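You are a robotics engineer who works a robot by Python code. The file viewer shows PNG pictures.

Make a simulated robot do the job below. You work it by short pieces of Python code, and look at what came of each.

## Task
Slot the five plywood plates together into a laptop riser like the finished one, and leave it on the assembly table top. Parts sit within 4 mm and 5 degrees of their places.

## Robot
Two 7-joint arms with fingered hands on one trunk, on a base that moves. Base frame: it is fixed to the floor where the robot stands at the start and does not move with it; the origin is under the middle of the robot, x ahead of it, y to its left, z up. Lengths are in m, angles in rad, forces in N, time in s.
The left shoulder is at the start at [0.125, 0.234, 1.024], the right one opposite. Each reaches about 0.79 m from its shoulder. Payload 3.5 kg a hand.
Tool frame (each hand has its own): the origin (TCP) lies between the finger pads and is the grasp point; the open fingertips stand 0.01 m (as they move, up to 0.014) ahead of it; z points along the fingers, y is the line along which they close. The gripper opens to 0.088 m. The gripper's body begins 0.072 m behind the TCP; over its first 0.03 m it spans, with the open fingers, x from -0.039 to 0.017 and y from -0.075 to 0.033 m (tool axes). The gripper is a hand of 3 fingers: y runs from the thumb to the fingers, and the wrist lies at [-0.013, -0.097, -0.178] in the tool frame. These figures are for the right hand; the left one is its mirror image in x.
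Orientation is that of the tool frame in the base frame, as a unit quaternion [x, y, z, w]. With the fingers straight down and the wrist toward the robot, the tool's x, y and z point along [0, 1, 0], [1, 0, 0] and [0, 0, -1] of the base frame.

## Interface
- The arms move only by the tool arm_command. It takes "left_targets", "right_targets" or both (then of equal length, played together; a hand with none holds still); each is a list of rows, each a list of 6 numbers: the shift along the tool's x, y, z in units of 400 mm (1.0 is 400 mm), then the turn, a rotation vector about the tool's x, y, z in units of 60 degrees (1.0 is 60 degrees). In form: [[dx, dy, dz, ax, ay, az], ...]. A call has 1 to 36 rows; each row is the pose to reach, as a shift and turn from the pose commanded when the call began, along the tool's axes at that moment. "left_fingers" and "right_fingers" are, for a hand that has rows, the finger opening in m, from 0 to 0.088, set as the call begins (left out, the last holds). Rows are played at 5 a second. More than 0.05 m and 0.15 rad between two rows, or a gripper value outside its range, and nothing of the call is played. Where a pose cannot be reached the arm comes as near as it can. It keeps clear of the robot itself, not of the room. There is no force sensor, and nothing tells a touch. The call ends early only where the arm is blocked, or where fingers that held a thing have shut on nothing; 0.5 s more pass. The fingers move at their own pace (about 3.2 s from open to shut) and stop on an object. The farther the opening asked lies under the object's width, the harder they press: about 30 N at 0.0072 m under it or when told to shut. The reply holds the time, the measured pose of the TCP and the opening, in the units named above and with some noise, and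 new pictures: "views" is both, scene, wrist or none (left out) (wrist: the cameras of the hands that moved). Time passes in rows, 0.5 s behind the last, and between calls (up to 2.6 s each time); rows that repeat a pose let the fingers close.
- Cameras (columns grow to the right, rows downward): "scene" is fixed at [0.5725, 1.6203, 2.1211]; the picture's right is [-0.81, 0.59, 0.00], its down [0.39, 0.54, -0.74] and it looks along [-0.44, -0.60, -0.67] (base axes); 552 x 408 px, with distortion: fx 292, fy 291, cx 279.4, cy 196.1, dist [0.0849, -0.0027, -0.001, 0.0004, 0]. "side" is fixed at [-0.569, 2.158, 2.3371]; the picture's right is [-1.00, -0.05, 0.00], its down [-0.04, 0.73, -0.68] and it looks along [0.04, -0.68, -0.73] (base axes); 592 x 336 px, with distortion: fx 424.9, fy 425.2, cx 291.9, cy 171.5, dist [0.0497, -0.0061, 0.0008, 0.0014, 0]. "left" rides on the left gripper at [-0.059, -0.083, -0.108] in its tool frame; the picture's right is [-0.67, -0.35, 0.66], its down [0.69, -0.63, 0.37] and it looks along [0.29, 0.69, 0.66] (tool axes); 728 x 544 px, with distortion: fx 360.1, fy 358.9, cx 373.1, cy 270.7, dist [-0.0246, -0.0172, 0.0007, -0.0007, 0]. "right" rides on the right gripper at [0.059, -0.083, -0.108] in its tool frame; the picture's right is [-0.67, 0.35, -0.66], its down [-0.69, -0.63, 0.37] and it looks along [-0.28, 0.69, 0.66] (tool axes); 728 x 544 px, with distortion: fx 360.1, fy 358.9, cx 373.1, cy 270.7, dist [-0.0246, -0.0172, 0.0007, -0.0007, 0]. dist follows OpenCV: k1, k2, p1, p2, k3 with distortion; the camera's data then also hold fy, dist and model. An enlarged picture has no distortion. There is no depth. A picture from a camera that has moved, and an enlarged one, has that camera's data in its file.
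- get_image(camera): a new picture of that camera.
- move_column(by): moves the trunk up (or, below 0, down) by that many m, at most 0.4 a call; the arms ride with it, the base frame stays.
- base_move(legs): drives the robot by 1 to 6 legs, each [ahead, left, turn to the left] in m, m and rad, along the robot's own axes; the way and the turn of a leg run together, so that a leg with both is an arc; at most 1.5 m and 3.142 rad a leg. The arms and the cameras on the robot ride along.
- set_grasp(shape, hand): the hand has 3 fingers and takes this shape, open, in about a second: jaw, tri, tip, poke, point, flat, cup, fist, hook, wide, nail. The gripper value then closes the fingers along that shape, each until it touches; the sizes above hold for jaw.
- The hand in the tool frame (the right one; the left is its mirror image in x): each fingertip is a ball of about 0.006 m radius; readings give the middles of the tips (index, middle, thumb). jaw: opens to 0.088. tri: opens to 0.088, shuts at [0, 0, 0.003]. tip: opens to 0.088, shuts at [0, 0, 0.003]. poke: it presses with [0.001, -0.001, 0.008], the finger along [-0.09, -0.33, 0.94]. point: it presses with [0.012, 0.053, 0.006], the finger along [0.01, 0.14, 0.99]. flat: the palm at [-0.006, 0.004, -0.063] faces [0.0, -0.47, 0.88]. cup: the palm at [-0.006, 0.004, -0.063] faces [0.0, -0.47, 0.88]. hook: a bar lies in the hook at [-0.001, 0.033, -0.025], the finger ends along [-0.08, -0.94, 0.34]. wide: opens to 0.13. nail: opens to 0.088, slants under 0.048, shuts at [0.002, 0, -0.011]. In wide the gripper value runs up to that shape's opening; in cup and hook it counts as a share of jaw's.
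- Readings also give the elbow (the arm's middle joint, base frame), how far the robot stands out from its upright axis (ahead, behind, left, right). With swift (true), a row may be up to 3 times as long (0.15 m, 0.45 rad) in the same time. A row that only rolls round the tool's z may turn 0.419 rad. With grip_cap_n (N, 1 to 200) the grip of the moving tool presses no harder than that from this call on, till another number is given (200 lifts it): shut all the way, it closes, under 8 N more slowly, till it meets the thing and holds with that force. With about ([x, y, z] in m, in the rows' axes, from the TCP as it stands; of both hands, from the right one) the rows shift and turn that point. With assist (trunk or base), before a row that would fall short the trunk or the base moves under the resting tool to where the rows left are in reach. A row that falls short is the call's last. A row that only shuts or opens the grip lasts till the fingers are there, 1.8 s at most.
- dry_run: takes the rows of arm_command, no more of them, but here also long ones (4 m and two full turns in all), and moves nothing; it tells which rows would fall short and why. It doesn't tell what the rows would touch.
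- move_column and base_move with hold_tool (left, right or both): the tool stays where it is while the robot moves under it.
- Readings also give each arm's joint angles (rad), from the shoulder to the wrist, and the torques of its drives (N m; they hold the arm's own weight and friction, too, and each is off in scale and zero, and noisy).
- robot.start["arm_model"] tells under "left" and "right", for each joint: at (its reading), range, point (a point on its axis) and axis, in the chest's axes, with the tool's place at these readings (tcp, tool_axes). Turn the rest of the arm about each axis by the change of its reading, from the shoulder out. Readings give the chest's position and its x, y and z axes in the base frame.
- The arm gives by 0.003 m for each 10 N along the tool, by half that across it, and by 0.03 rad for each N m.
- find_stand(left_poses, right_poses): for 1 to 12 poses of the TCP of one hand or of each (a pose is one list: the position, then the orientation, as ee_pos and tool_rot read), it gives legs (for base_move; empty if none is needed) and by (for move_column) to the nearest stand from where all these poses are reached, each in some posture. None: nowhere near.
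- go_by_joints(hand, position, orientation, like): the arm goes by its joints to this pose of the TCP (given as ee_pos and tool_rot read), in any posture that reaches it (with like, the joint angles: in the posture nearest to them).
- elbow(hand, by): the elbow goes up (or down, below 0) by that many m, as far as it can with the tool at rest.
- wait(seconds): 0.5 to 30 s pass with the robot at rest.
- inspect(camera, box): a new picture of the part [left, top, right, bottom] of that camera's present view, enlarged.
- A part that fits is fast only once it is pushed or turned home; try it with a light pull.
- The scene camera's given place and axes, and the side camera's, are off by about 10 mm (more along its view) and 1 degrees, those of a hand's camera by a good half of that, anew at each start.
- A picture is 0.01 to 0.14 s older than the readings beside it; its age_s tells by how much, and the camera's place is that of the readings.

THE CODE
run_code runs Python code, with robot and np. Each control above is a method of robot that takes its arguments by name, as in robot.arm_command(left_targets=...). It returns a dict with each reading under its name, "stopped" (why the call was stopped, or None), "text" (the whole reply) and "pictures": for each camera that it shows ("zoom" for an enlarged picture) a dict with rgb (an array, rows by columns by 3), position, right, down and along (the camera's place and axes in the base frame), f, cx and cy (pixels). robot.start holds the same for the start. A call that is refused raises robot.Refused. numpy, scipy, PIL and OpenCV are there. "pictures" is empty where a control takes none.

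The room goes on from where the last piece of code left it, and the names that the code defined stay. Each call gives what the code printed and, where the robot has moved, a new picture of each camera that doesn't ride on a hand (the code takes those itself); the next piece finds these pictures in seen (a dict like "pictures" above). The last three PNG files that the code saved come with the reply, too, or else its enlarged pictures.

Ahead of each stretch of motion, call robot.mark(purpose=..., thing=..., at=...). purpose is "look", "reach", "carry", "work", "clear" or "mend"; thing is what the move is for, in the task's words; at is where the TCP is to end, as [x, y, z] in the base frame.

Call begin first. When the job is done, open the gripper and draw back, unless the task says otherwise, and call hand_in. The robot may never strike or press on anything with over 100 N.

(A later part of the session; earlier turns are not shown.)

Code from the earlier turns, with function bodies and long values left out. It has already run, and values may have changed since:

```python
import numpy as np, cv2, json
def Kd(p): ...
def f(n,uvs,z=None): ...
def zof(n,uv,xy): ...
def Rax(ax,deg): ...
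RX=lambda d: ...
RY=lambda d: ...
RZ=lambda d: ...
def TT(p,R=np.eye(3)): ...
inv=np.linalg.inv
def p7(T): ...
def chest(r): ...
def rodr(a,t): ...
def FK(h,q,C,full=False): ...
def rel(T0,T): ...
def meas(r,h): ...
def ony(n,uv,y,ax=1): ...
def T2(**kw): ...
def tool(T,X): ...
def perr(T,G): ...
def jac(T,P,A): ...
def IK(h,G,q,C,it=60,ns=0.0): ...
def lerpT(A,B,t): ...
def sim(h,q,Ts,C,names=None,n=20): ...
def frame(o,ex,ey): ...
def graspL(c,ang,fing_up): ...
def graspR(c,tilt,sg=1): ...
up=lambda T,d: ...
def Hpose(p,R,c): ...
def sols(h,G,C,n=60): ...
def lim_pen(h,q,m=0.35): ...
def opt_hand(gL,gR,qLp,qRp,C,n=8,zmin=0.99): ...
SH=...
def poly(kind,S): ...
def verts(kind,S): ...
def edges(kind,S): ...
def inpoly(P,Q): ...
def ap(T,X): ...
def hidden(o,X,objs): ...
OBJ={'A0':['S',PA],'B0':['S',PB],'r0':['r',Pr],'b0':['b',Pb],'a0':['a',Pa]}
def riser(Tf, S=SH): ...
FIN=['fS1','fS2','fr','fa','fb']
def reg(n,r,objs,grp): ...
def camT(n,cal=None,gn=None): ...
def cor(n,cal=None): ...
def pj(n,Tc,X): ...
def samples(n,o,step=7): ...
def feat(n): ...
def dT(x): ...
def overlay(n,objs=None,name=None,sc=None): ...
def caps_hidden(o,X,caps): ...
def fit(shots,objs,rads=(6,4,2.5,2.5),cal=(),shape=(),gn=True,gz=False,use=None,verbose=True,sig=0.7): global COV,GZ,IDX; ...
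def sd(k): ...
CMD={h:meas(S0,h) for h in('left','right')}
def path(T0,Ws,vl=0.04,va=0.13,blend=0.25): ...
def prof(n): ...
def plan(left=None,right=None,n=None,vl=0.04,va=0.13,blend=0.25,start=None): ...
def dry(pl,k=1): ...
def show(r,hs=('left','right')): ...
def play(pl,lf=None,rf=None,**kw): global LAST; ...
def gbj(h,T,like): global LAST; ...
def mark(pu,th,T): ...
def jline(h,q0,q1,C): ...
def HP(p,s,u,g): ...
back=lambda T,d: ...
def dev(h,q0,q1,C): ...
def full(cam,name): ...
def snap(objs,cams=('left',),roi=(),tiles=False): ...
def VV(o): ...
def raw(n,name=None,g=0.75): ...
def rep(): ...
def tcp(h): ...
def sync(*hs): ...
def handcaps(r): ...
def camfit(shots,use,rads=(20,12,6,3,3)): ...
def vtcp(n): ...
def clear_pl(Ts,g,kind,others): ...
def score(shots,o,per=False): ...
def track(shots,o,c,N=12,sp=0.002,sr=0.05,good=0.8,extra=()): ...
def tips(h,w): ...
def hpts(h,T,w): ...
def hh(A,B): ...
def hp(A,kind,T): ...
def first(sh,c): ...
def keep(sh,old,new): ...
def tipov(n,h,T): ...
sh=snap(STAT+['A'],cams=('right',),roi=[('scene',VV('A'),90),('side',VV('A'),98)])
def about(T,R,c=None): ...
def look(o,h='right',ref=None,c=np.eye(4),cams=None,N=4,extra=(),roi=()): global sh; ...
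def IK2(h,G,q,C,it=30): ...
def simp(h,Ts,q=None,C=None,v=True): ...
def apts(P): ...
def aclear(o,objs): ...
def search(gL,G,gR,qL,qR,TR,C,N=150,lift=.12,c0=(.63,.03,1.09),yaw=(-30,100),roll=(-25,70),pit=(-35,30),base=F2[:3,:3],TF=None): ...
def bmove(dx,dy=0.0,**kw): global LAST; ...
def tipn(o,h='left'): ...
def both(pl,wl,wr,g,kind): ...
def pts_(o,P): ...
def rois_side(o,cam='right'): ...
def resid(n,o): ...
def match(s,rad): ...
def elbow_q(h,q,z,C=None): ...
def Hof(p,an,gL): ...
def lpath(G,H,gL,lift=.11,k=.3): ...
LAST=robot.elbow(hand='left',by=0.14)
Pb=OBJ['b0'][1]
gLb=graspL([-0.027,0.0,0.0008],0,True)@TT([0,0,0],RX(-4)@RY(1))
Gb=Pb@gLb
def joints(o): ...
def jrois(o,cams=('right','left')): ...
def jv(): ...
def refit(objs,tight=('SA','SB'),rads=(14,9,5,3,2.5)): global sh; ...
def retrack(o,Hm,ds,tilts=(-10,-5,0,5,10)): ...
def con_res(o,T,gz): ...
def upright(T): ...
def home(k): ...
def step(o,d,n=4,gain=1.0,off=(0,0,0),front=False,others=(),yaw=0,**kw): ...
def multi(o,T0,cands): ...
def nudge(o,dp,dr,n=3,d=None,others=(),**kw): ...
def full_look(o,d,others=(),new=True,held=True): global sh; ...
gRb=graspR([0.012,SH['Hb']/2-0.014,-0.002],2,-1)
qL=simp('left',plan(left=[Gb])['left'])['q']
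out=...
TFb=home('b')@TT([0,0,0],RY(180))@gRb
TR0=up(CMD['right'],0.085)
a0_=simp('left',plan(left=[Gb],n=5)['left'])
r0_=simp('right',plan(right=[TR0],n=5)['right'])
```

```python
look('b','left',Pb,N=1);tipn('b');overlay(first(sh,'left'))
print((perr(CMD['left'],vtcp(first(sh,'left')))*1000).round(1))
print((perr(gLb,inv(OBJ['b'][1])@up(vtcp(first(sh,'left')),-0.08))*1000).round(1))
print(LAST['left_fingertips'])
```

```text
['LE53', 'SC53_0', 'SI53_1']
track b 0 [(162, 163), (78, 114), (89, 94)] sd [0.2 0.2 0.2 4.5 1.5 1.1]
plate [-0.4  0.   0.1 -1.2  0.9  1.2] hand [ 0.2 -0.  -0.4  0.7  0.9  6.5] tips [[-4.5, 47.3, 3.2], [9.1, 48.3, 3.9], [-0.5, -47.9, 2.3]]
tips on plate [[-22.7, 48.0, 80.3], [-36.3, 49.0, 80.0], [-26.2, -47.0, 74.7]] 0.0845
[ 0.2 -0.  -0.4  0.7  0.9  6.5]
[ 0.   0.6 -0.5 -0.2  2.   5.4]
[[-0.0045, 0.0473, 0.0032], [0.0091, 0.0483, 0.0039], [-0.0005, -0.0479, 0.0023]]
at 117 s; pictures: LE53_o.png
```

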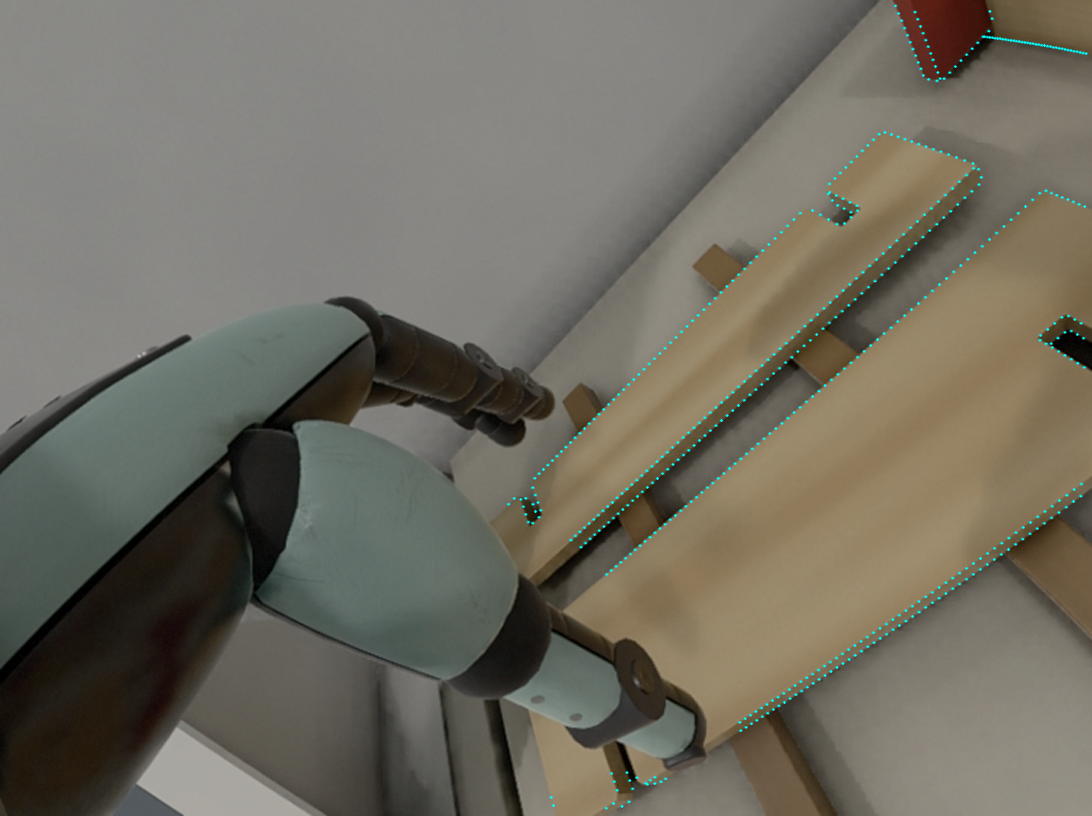

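```python
Gb=TT([-0.0004,0,0.0002])@Gb
mark('reach','tall rear plywood plate',Gb)
pl=plan(left=[Gb],right=[TR0],n=5);dry(pl);play(pl)
look('b','left',Pb,N=1);tipn('b');overlay(first(sh,'left'));print(LAST['left_joint torques'])
```

```text
dry 5 every row is in reach
left [0.7317, 0.1848, 0.8187] err [ 0.2 -0.4  0.6  1.  -0.2  5.2] w 0.0845 q [ 1.49  1.03 -1.08  1.64  1.26 -1.37  1.39] elb [0.4228, 0.4105, 0.9927]
right [0.8447, -0.1287, 0.9341] err [ 2.2  1.4  1.2 -8.1 -2.1  4.4] w 0.0307 q [ 1.98  0.62 -1.38  0.78  1.61 -1.29  1.  ] elb [0.4764, -0.262, 1.0817]
t 119.1 stopped None chest [0.1211, -0.0004, 1.0216]
{"left joints allow a turn about the tool's z of": [1.92, -1.396], "right joints allow a turn about the tool's z of": [0.524, -0.524]}
['LE54', 'SC54_0', 'SI54_1']
track b 0 [(183, 184), (60, 91), (71, 76)] sd [0.2 0.2 0.3 3.9 1.5 1.6]
plate [-0.6  0.1  0.3 -2.1  0.6  0.7] hand [ 0.1  0.4 -0.3  0.6 -0.6  7.7] tips [[-4.5, 47.3, 3.2], [9.1, 48.3, 3.9], [-0.5, -47.9, 2.3]]
tips on plate [[-23.2, 47.7, 0.6], [-36.8, 48.7, 0.2], [-26.5, -47.3, -5.2]] 0.0845
[14.63, 5.5, 4.75, 0.2, -0.27, 0.12, -0.06]
at 119 s; pictures: scene, side, LE54_o.png
```

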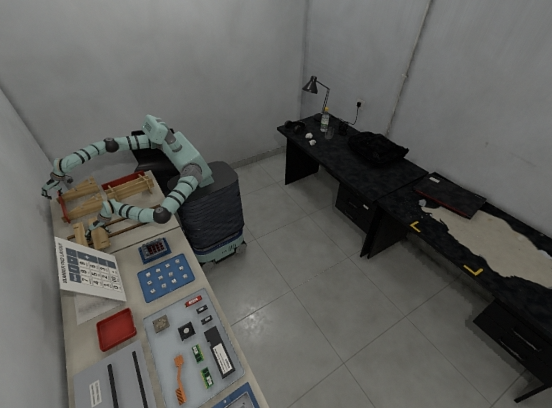

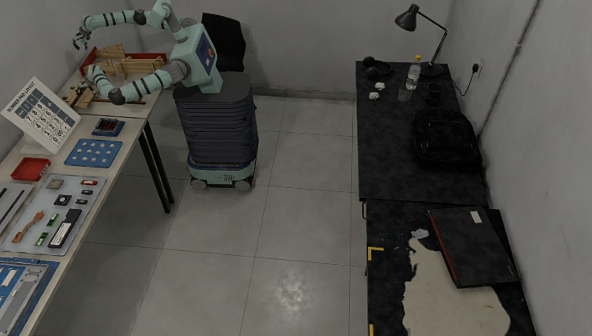

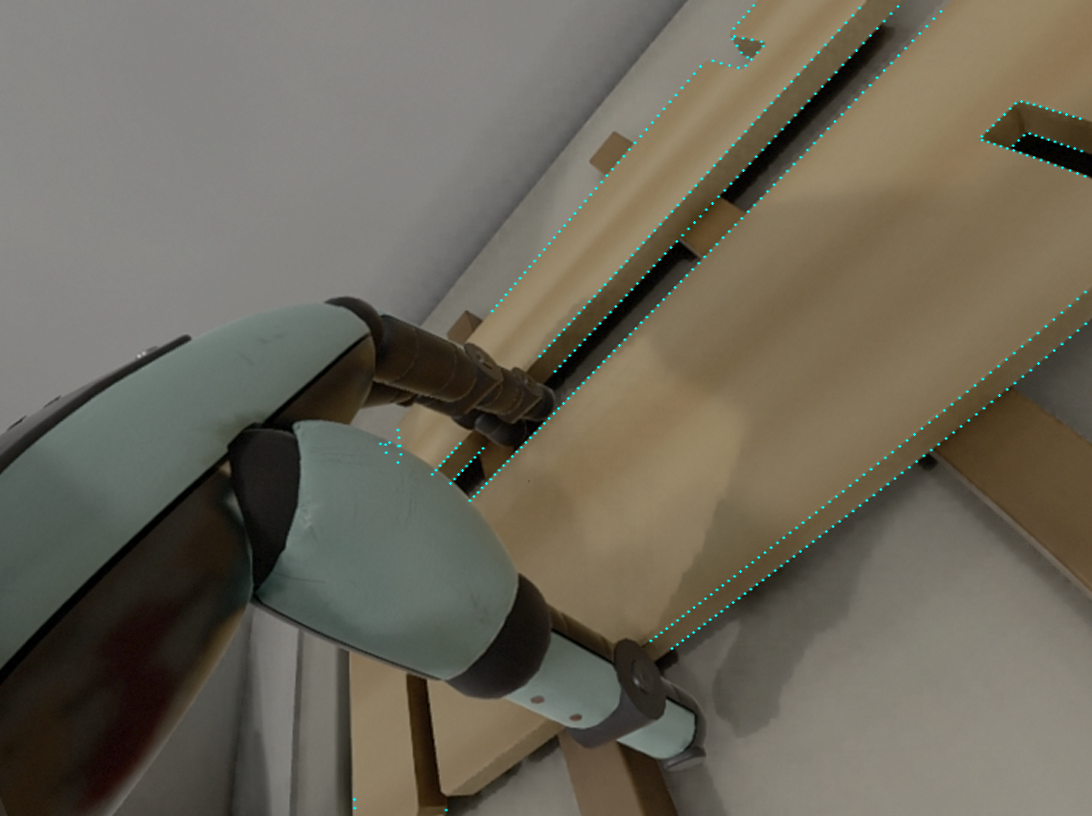

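```python
play({'left':[Gb]*4},lf=SH['Hb']-0.013,grip_cap_n=25)
look('b','left',Pb,N=1);tipn('b');overlay(first(sh,'left'));print(LAST['left_joint torques'])
```

```text
left [0.7317, 0.1848, 0.8187] err [ 0.2 -0.4  0.6 -0.4  1.3  5.1] w 0.0704 q [ 1.49  1.03 -1.08  1.64  1.26 -1.37  1.39] elb [0.4228, 0.4105, 0.9927]
t 120.7 stopped None chest [0.1211, -0.0004, 1.0216]
{"left joints allow a turn about the tool's z of": [1.92, -1.396]}
['LE55', 'SC55_0', 'SI55_1']
track b 0 [(176, 182), (52, 83), (66, 72)] sd [0.2 0.2 0.2 3.3 1.4 1.4]
plate [  0.2  -0.    0.7  -2.3 -12.6  -1.8] hand [ 0.3  0.4 -0.4  0.7  0.7  6.9] tips [[-5.1, 38.4, 4.3], [9.6, 38.6, 3.1], [0.1, -39.3, 3.2]]
tips on plate [[-22.7, 38.2, -2.3], [-37.4, 38.2, -0.8], [-27.2, -39.5, -5.5]] 0.0704
[14.83, 5.5, 4.97, 0.51, -0.27, 0.15, -0.06]
at 121 s; pictures: scene, side, LE55_o.png
```

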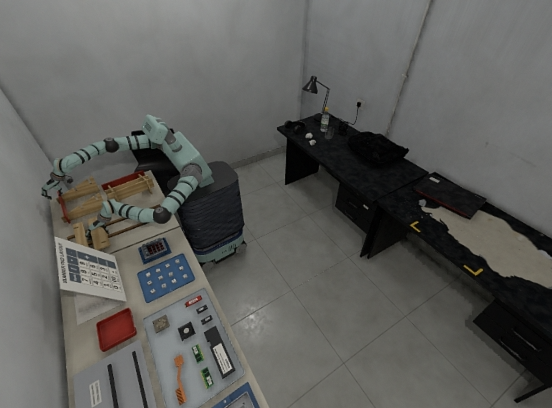

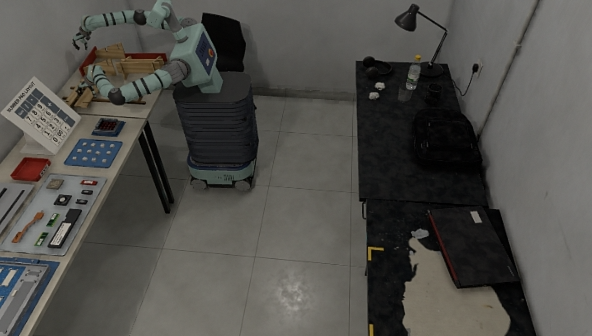

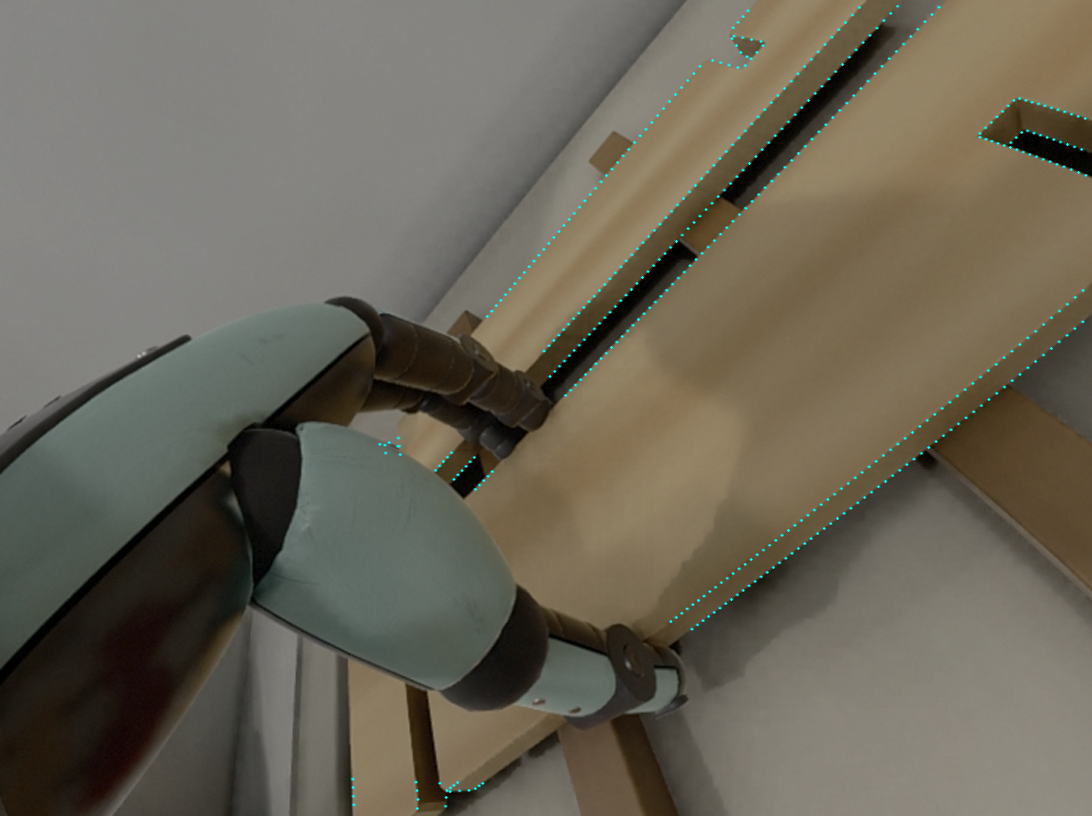

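```python
Hb_=Hof((0.70,0.025,1.075),(82,10,-24),gLb)
mark('carry','tall rear plywood plate',Hb_@gLb)
play({'left':[up(Gb,d) for d in(.002,.007,.014,.02)]})
OBJ['b'][1]=up(OBJ['b'][1],.019)
look('b','left',up(Pb,.02));tipn('b');overlay(first(sh,'left'));print(LAST['left_joint torques'])
```

```text
left [0.7321, 0.1842, 0.8389] err [ 0.6 -1.   0.8  2.4 -1.6  5.2] w 0.0698 q [ 1.52  1.04 -1.07  1.65  1.31 -1.41  1.39] elb [0.425, 0.4097, 1.003]
t 121.9 stopped None chest [0.1213, -0.0004, 1.0216]
{"left joints allow a turn about the tool's z of": [1.92, -1.396]}
['LE56', 'SC56_0', 'SI56_1']
track b 0 [(179, 189), (51, 67), (64, 73)] sd [0.2 0.2 0.2 3.3 1.2 1.2]
plate [  0.7  -0.3  -1.3  59.9 -22.    8.5] hand [ 0.4  0.5 -0.4  0.1 -1.6  6.1] tips [[-5.1, 38.4, 4.3], [9.6, 38.6, 3.1], [0.1, -39.3, 3.2]]
tips on plate [[-22.6, 38.1, -1.8], [-37.3, 38.3, -1.3], [-27.7, -39.5, -5.0]] 0.0698
[15.42, 5.78, 5.15, 0.17, -0.32, 0.16, -0.04]
at 122 s; pictures: scene, side, LE56_o.png
```

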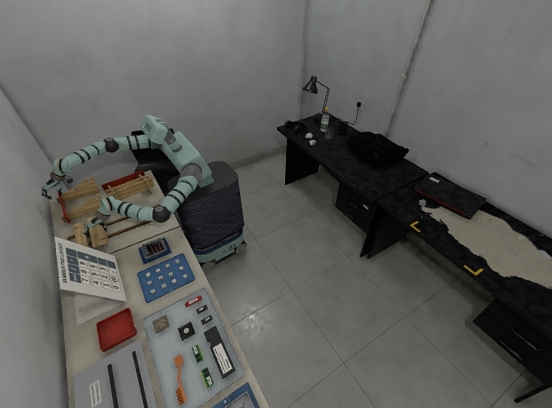

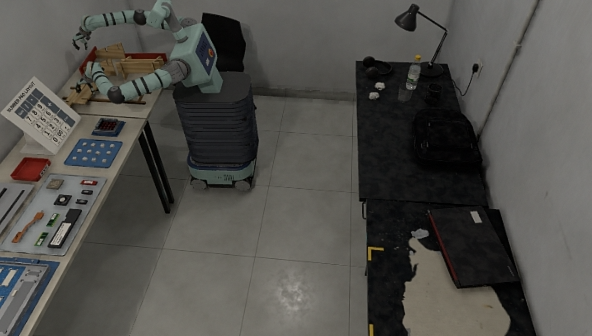

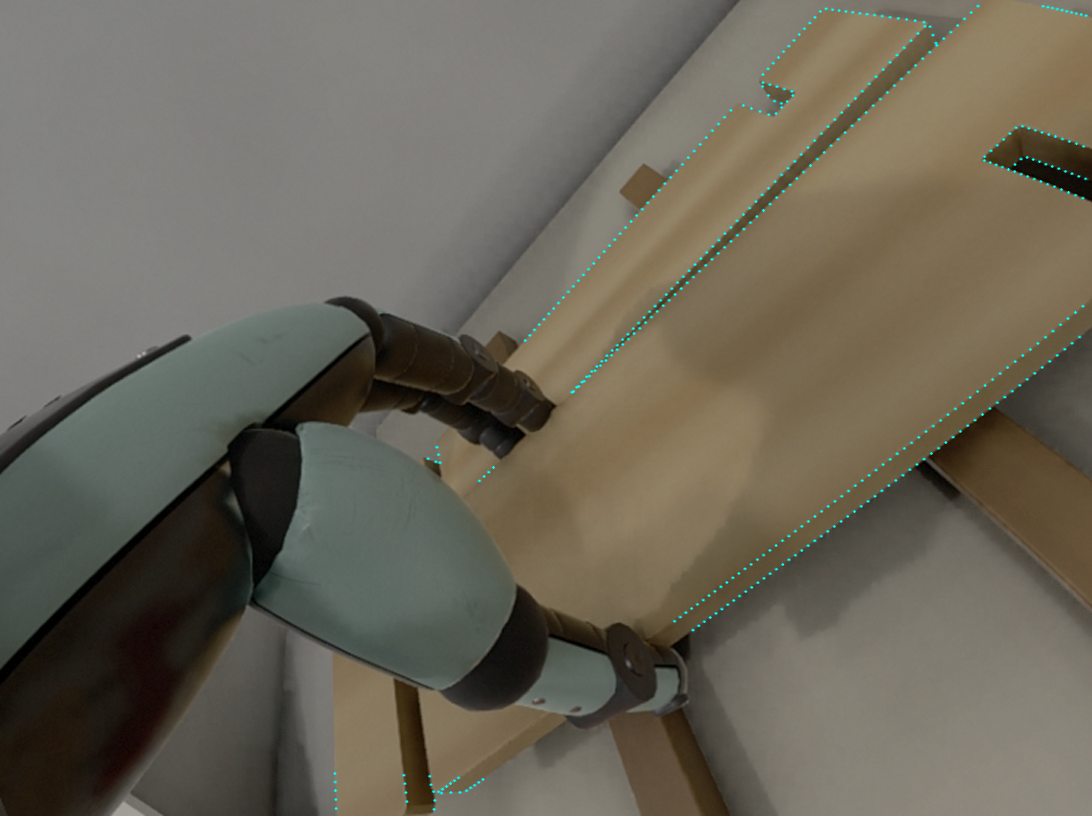

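```python
gL=inv(OBJ['b'][1])@CMD['left']
H=Hof((0.70,0.025,1.075),(82,10,-24),gL)
pl=plan(left=lpath(CMD['left'],H,gL,.11,.4),right=[back(H@gRb,.105)],vl=.03,va=.11)
a=simp('left',pl['left']);b=simp('right',pl['right']);print('arm clear',round(aclear(a,FIN+['SA']),3),round(aclear(b,FIN+['SA','SB']),3))
clear_pl(pl['left'],gL,'b',FIN+['SA','a0'])
print('hh',[int(1000*hh(hpts('left',x,.07),hpts('right',y,.03))) for x,y in zip(pl['left'],pl['right'])])
print('rp',[int(1000*hp(hpts('right',y,.03),'b',x@inv(gL))) for x,y in zip(pl['left'],pl['right'])])
print('final hh',hh(hpts('left',H@gL,.07),hpts('right',H@gRb,.03)),hh(hpts('left',H@gL,.095),hpts('right',H@gRb,.005)))
dry(pl)
```

```text
l 19 [ 1.54  0.94 -1.07  2.   -0.27 -1.08  1.64] {'err': 0.0, 'step': 0.173, 'ez': 0.994, 'wz': 1.018, 'marg': 0.517, 'q6': 1.082} [0.44 0.39 0.99] [0.53 0.11 1.02]
r 19 [ 2.33  0.82 -1.22  0.96  2.27 -1.79  1.61] {'err': 0.0, 'step': 0.041, 'ez': 1.08, 'wz': 1.109, 'marg': 0.594, 'q6': 1.288} [ 0.43 -0.3   1.19] [ 0.63 -0.15  1.34]
arm clear 0.108 0.133
clear [26, 42, 68, 70, 66, 60, 52, 48, 49, 52, 54, 57, 59, 61, 65, 69, 73, 76, 77]
minz [31, 54, 83, 109, 129, 143, 151, 159, 165, 169, 172, 174, 174, 174, 175, 176, 177, 178, 179] maxx 0.772 maxy 0.289
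hh [175, 169, 161, 155, 149, 145, 144, 147, 136, 129, 126, 122, 110, 98, 87, 78, 71, 68, 67]
rp [181, 171, 159, 146, 130, 112, 92, 74, 60, 53, 53, 55, 59, 63, 68, 72, 77, 80, 81]
final hh 0.012938563358631139 0.010009970166573144
dry 19 every row is in reach
at 122 s; pictures: scene, side
```

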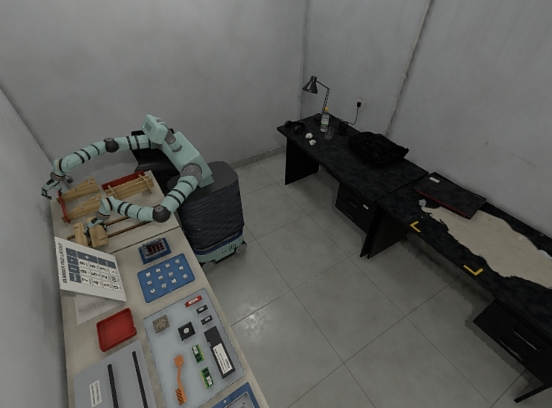

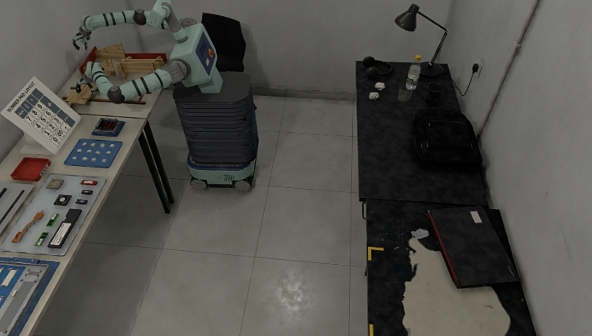

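```python
play(pl)
OBJ['b'][1]=CMD['left']@inv(gL)
look('b','left',H,cams=('left','right'));tipn('b');overlay(first(sh,'left'));overlay(first(sh,'right'))
print('right',(perr(CMD['right'],vtcp(first(sh,'right')))*1000).round(1),[round(score([n],'b'),2) for n in sh])
```

```text
left [0.7011, 0.024, 1.0751] err [ 1.1 -1.   0.1  0.4 -0.3 -2.4] w 0.0694 q [ 1.56  0.95 -1.08  2.01 -0.25 -1.1   1.64] elb [0.4404, 0.3894, 0.9989]
right [0.7073, -0.0673, 1.1727] err [ 0.4  0.6  1.  -2.5 -4.   1.3] w 0.0307 q [ 2.34  0.84 -1.22  0.98  2.27 -1.8   1.63] elb [0.4248, -0.2991, 1.1946]
t 126.4 stopped None chest [0.1205, 0.0001, 1.021]
{"left joints allow a turn about the tool's z of": [2.094, -2.094], "right joints allow a turn about the tool's z of": [0.524, -1.396]}
['RI57', 'LE57', 'SC57_0', 'SI57_1']
track b 0 [(147, 187), (173, 177), (42, 68), (51, 84)] sd [0.2 0.2 0.2 2.2 0.8 1.1]
plate [  0.7  -0.1  -0.4   9.   15.3 -42.6] hand [ 2.4 -0.5  0.2 -0.5  0.7 -3. ] tips [[-5.1, 38.4, 4.3], [9.6, 38.6, 3.1], [0.1, -39.3, 3.2]]
tips on plate [[-22.8, 38.3, -2.1], [-37.5, 38.3, -0.9], [-27.4, -39.4, -4.9]] 0.0694
right [-2.1  1.8  1.4 -2.8 -0.5  1.5] [0.79, 0.98, 0.62, 0.61]
at 126 s; pictures: scene, side, LE57_o.png, RI57_o.png
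```

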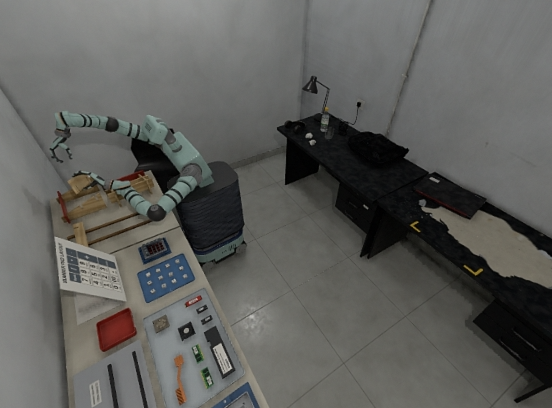

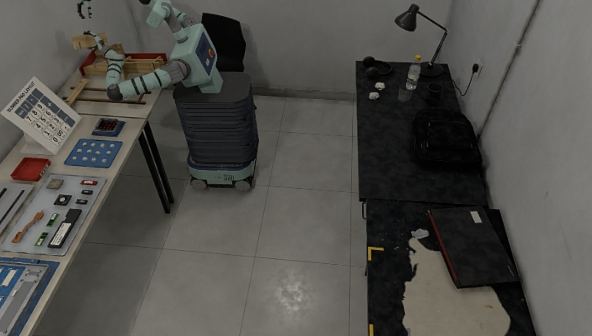

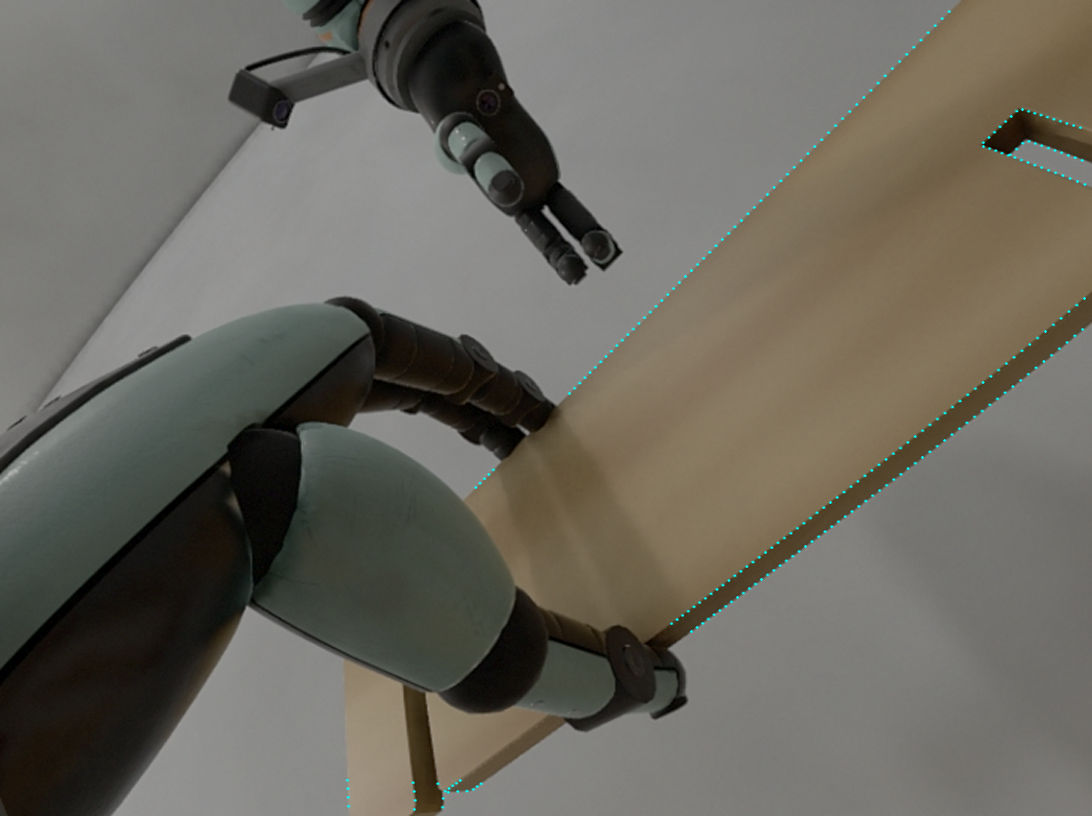

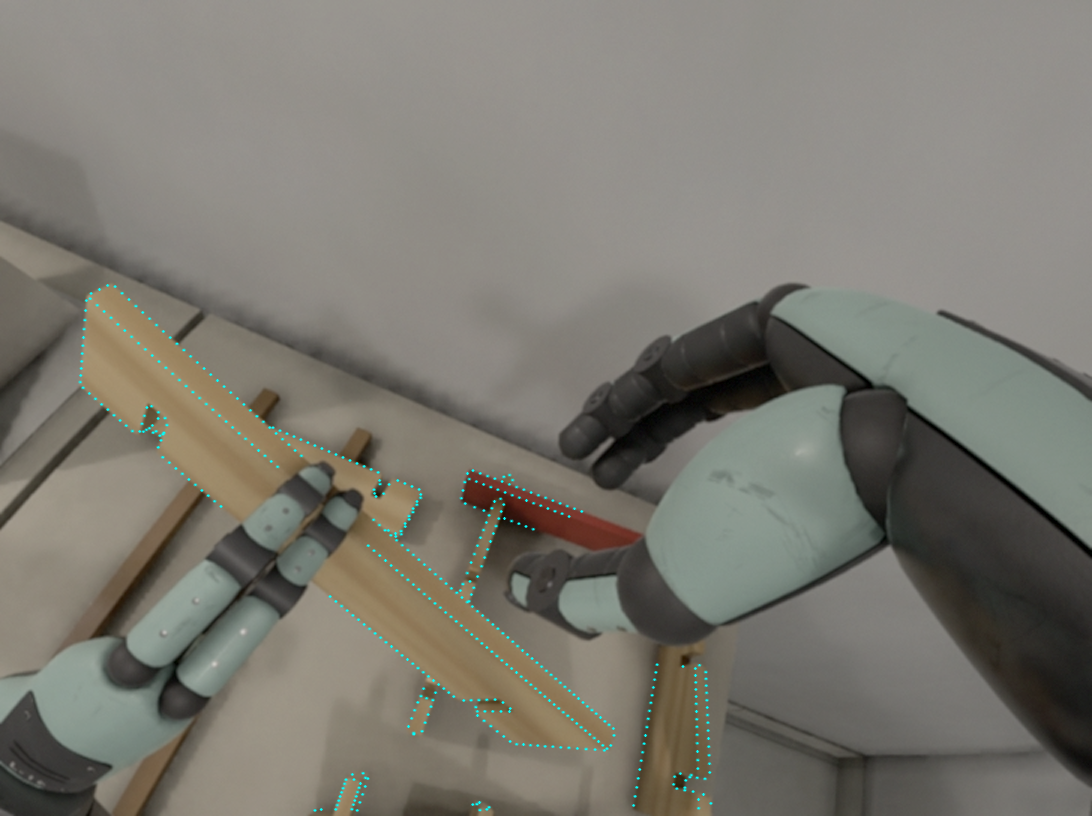

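```python
CMD['right']=lerpT(CMD['right'],vtcp(first(sh,'right')),.8)
VL=vtcp(first(sh,'left'));P1=OBJ['b'][1].copy()
GR=P1@gRb
pl=plan(right=[back(GR,.05),GR],vl=.025)
cl=[int(1000*hh(hpts('left',VL,.07),hpts('right',y,.031))) for y in pl['right']];print('hh',cl)
print('rp',[int(1000*hp(hpts('right',y,.031),'b',P1)) for y in pl['right']])
dry(pl)
assert min(cl)>=6
mark('reach','tall rear plywood plate',GR)
play(pl)
look('b','right',P1,cams=('left','right'));tipn('b','right');overlay(first(sh,'left'));overlay(first(sh,'right'))
```

```text
hh [60, 46, 30, 19, 17, 15, 12]
rp [75, 59, 39, 19, 7, 7, 7]
dry 7 every row is in reach
right [0.6993, -0.0199, 1.0786] err [ 2.2  0.4  0.4  3.9 -7.2 -1.2] w 0.0307 q [ 2.22  0.87 -1.3   1.31  2.09 -1.54  1.83] elb [0.4401, -0.3127, 1.1604]
t 128.3 stopped None chest [0.1203, -0.0, 1.021]
{"right joints allow a turn about the tool's z of": [1.047, -1.92]}
['RI58', 'LE58', 'SC58_0', 'SI58_1']
track b 0 [(167, 224), (166, 169), (42, 68), (53, 83)] sd [0.2 0.1 0.1 2.  0.7 0.9]
plate [-0.4 -0.4  0.2  0.6  1.   2.3] hand [ 0.1  0.5  0.5  4.5 -4.5 -1.6] tips [[4.8, 21.4, 3.8], [-9.0, 21.4, 3.3], [0.0, -23.6, 3.0]]
tips on plate [[5.9, 17.8, -23.6], [19.8, 17.7, -23.6], [10.7, 18.1, 21.4]] 0.0307
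at 128 s; pictures: scene, side, LE58_o.png, RI58_o.png
```

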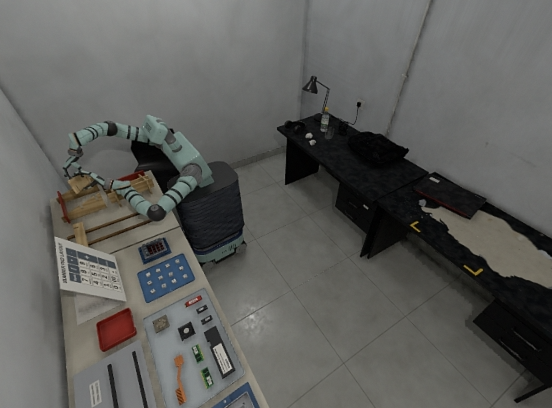

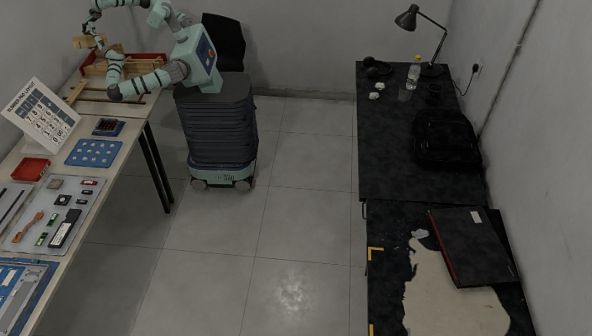

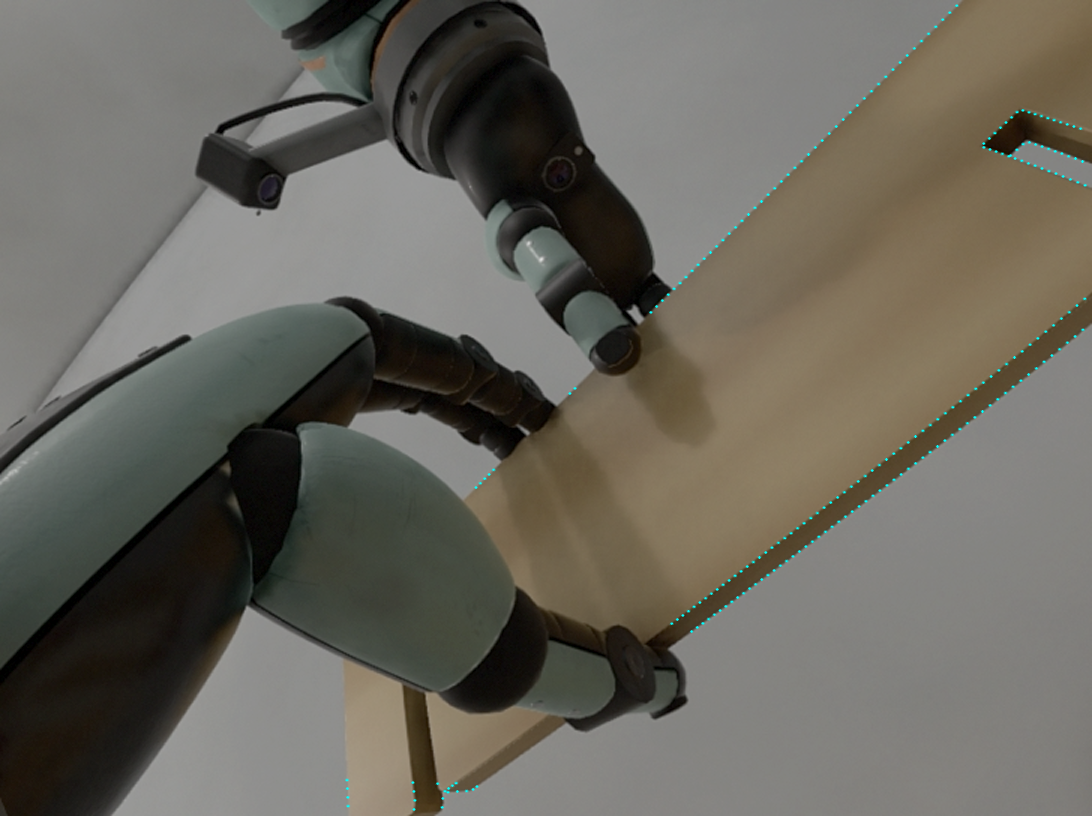

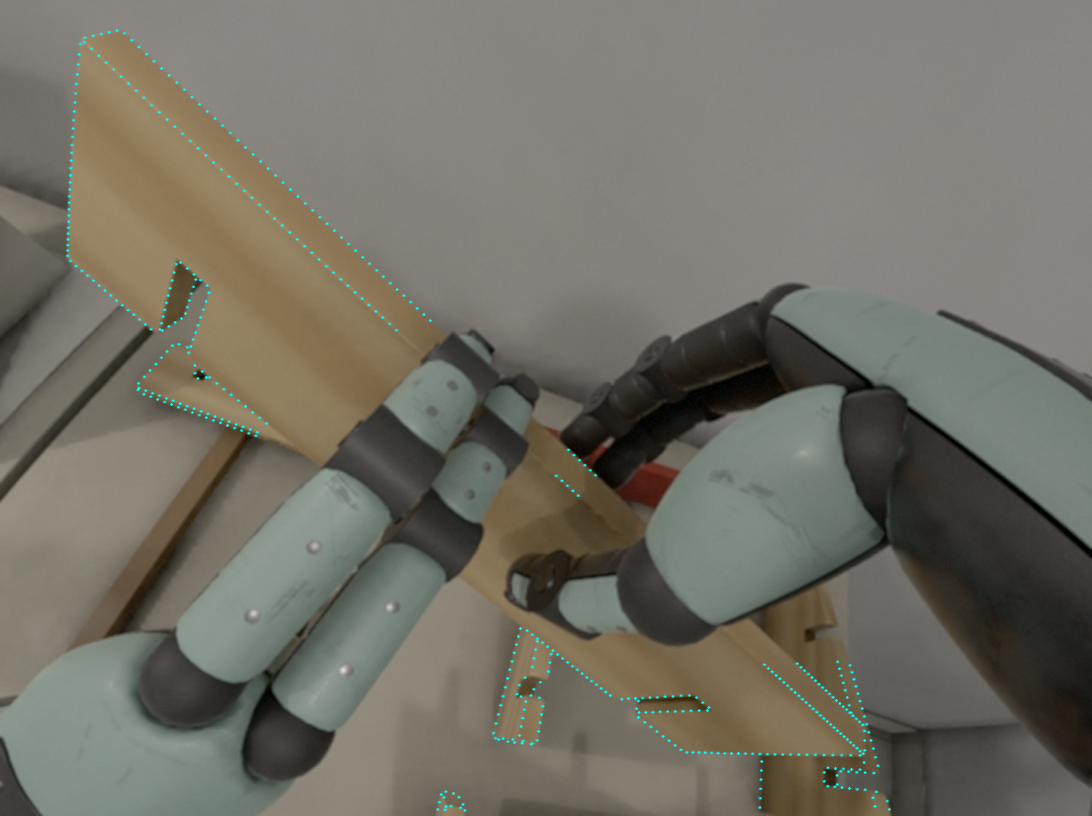

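```python
play({'right':[GR]*3},rf=0,grip_cap_n=18)
look('b','right',P1,cams=('left','right'));tipn('b','right');tipn('b','left');overlay(first(sh,'left'));overlay(first(sh,'right'))
print(LAST['right_joint torques'],LAST['left_joint torques'])
```

```text
right [0.6993, -0.0212, 1.0764] err [ 2.2 -0.9 -1.8  5.3 -8.3 -3.1] w 0.0012 q [ 2.22  0.87 -1.3   1.31  2.09 -1.54  1.83] elb [0.4401, -0.3127, 1.1604]
t 130.2 stopped None chest [0.1204, -0.0, 1.021]
{"right joints allow a turn about the tool's z of": [1.047, -1.92]}
['RI59', 'LE59', 'SC59_0', 'SI59_1']
track b 0 [(186, 229), (171, 177), (52, 68), (54, 82)] sd [0.2 0.1 0.1 1.9 0.7 1. ]
plate [  0.7  -0.6  -0.4   8.3 -11.4  30.5] hand [ 0.3  0.6 -0.2  5.3 -5.  -2.2] tips [[6.4, 3.8, 3.8], [-9.2, 5.7, 3.3], [0.2, -11.2, 2.0]]
tips on plate [[4.5, 17.5, -4.9], [20.2, 17.4, -6.3], [10.3, 19.0, 10.3]] 0.0012
tips on plate [[-22.8, 38.4, -1.7], [-37.5, 38.3, -1.0], [-27.0, -39.3, -4.9]] 0.069
[16.55, 3.19, 7.21, -2.14, -0.09, 0.12, 0.02] [13.76, 4.97, 5.21, 0.29, -0.56, -0.19, -0.06]
at 130 s; pictures: scene, side, LE59_o.png, RI59_o.png
```

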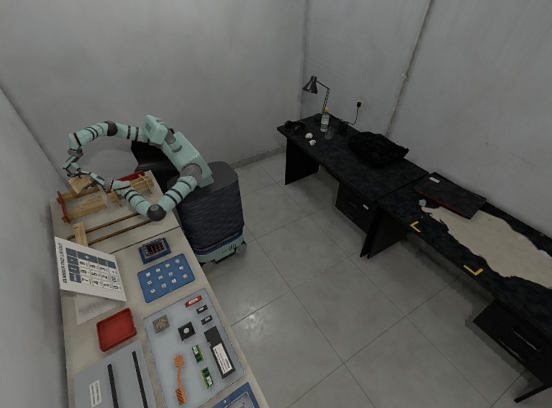

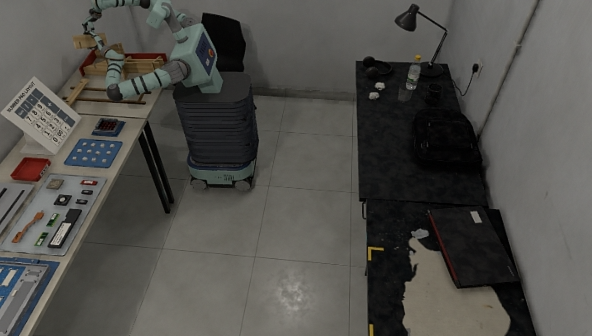

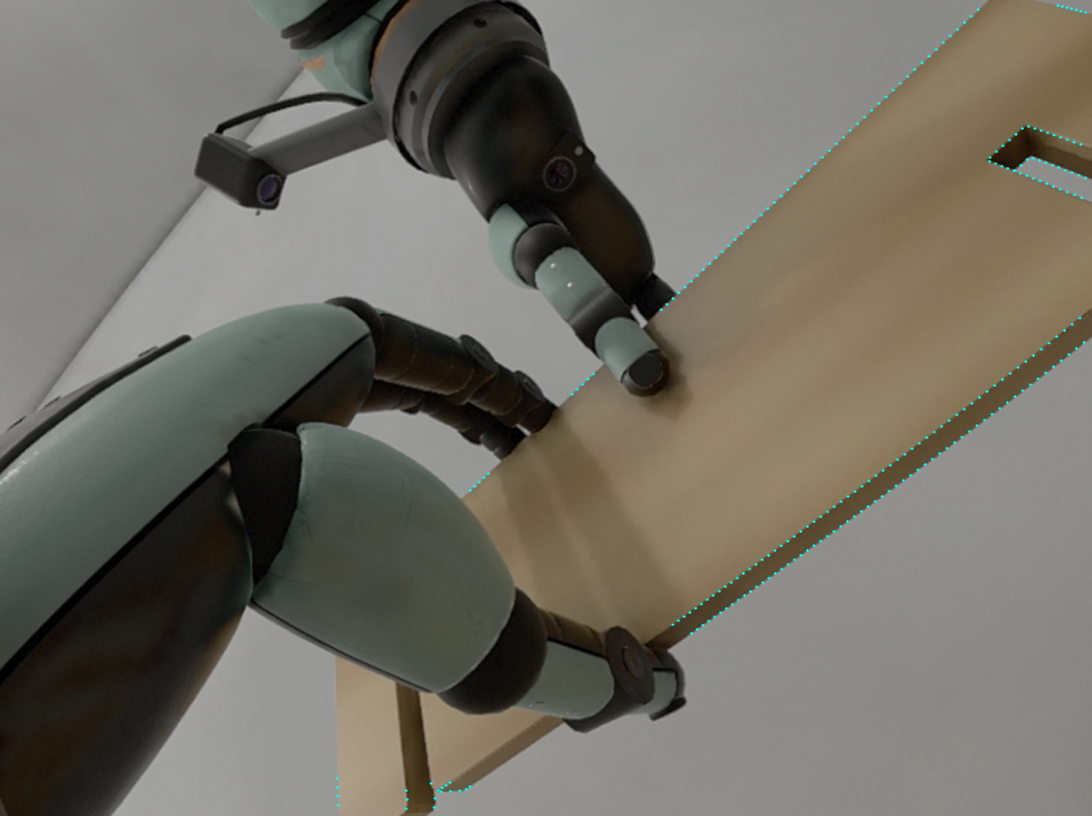

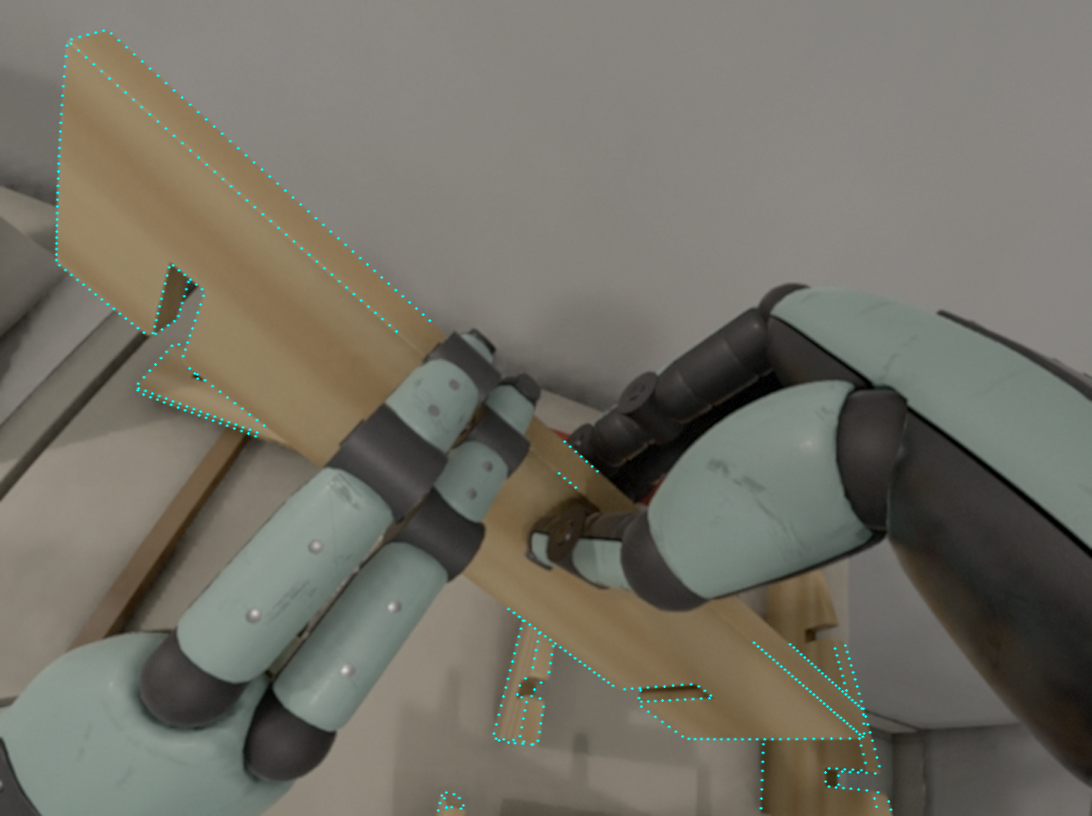

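```python
mark('clear','tall rear plywood plate',back(CMD['left'],.06))
play({'left':[CMD['left']]},lf=SH['Hb']+0.022)
look('b','right',P1,cams=('left','right'));tipn('b','right');tipn('b','left');overlay(first(sh,'left'));overlay(first(sh,'right'))
gR=inv(OBJ['b'][1])@CMD['right'];print((perr(gRb,gR)*1000).round(1))
```

```text
left [0.701, 0.0238, 1.0737] err [ 1.  -1.2 -1.3 -0.3  1.  -3.2] w 0.0904 q [ 1.56  0.95 -1.08  2.01 -0.25 -1.1   1.64] elb [0.4404, 0.3894, 0.9989]
t 131.7 stopped None chest [0.1204, -0.0, 1.021]
{"left joints allow a turn about the tool's z of": [2.094, -2.094]}
['RI60', 'LE60', 'SC60_0', 'SI60_1']
track b 0 [(190, 216), (201, 201), (52, 80), (70, 95)] sd [0.2 0.1 0.2 2.1 0.7 1. ]
plate [ -0.5  -1.1  -2.  -58.8   1.4  70.2] hand [ 0.2  0.7 -0.5  4.2 -4.6 -1.5] tips [[6.4, 3.8, 3.8], [-9.2, 5.7, 3.3], [0.2, -11.2, 2.0]]
tips on plate [[4.6, 18.3, -5.4], [20.3, 17.1, -6.4], [10.1, 19.2, 10.0]] 0.0007
tips on plate [[-21.2, 51.3, 1.1], [-35.5, 54.6, 0.4], [-32.4, -50.7, -3.4]] 0.0904
[ -0.3   0.6   1.1  15.5 -56.5 -70.3]
at 132 s; pictures: scene, side, LE60_o.png, RI60_o.png
```

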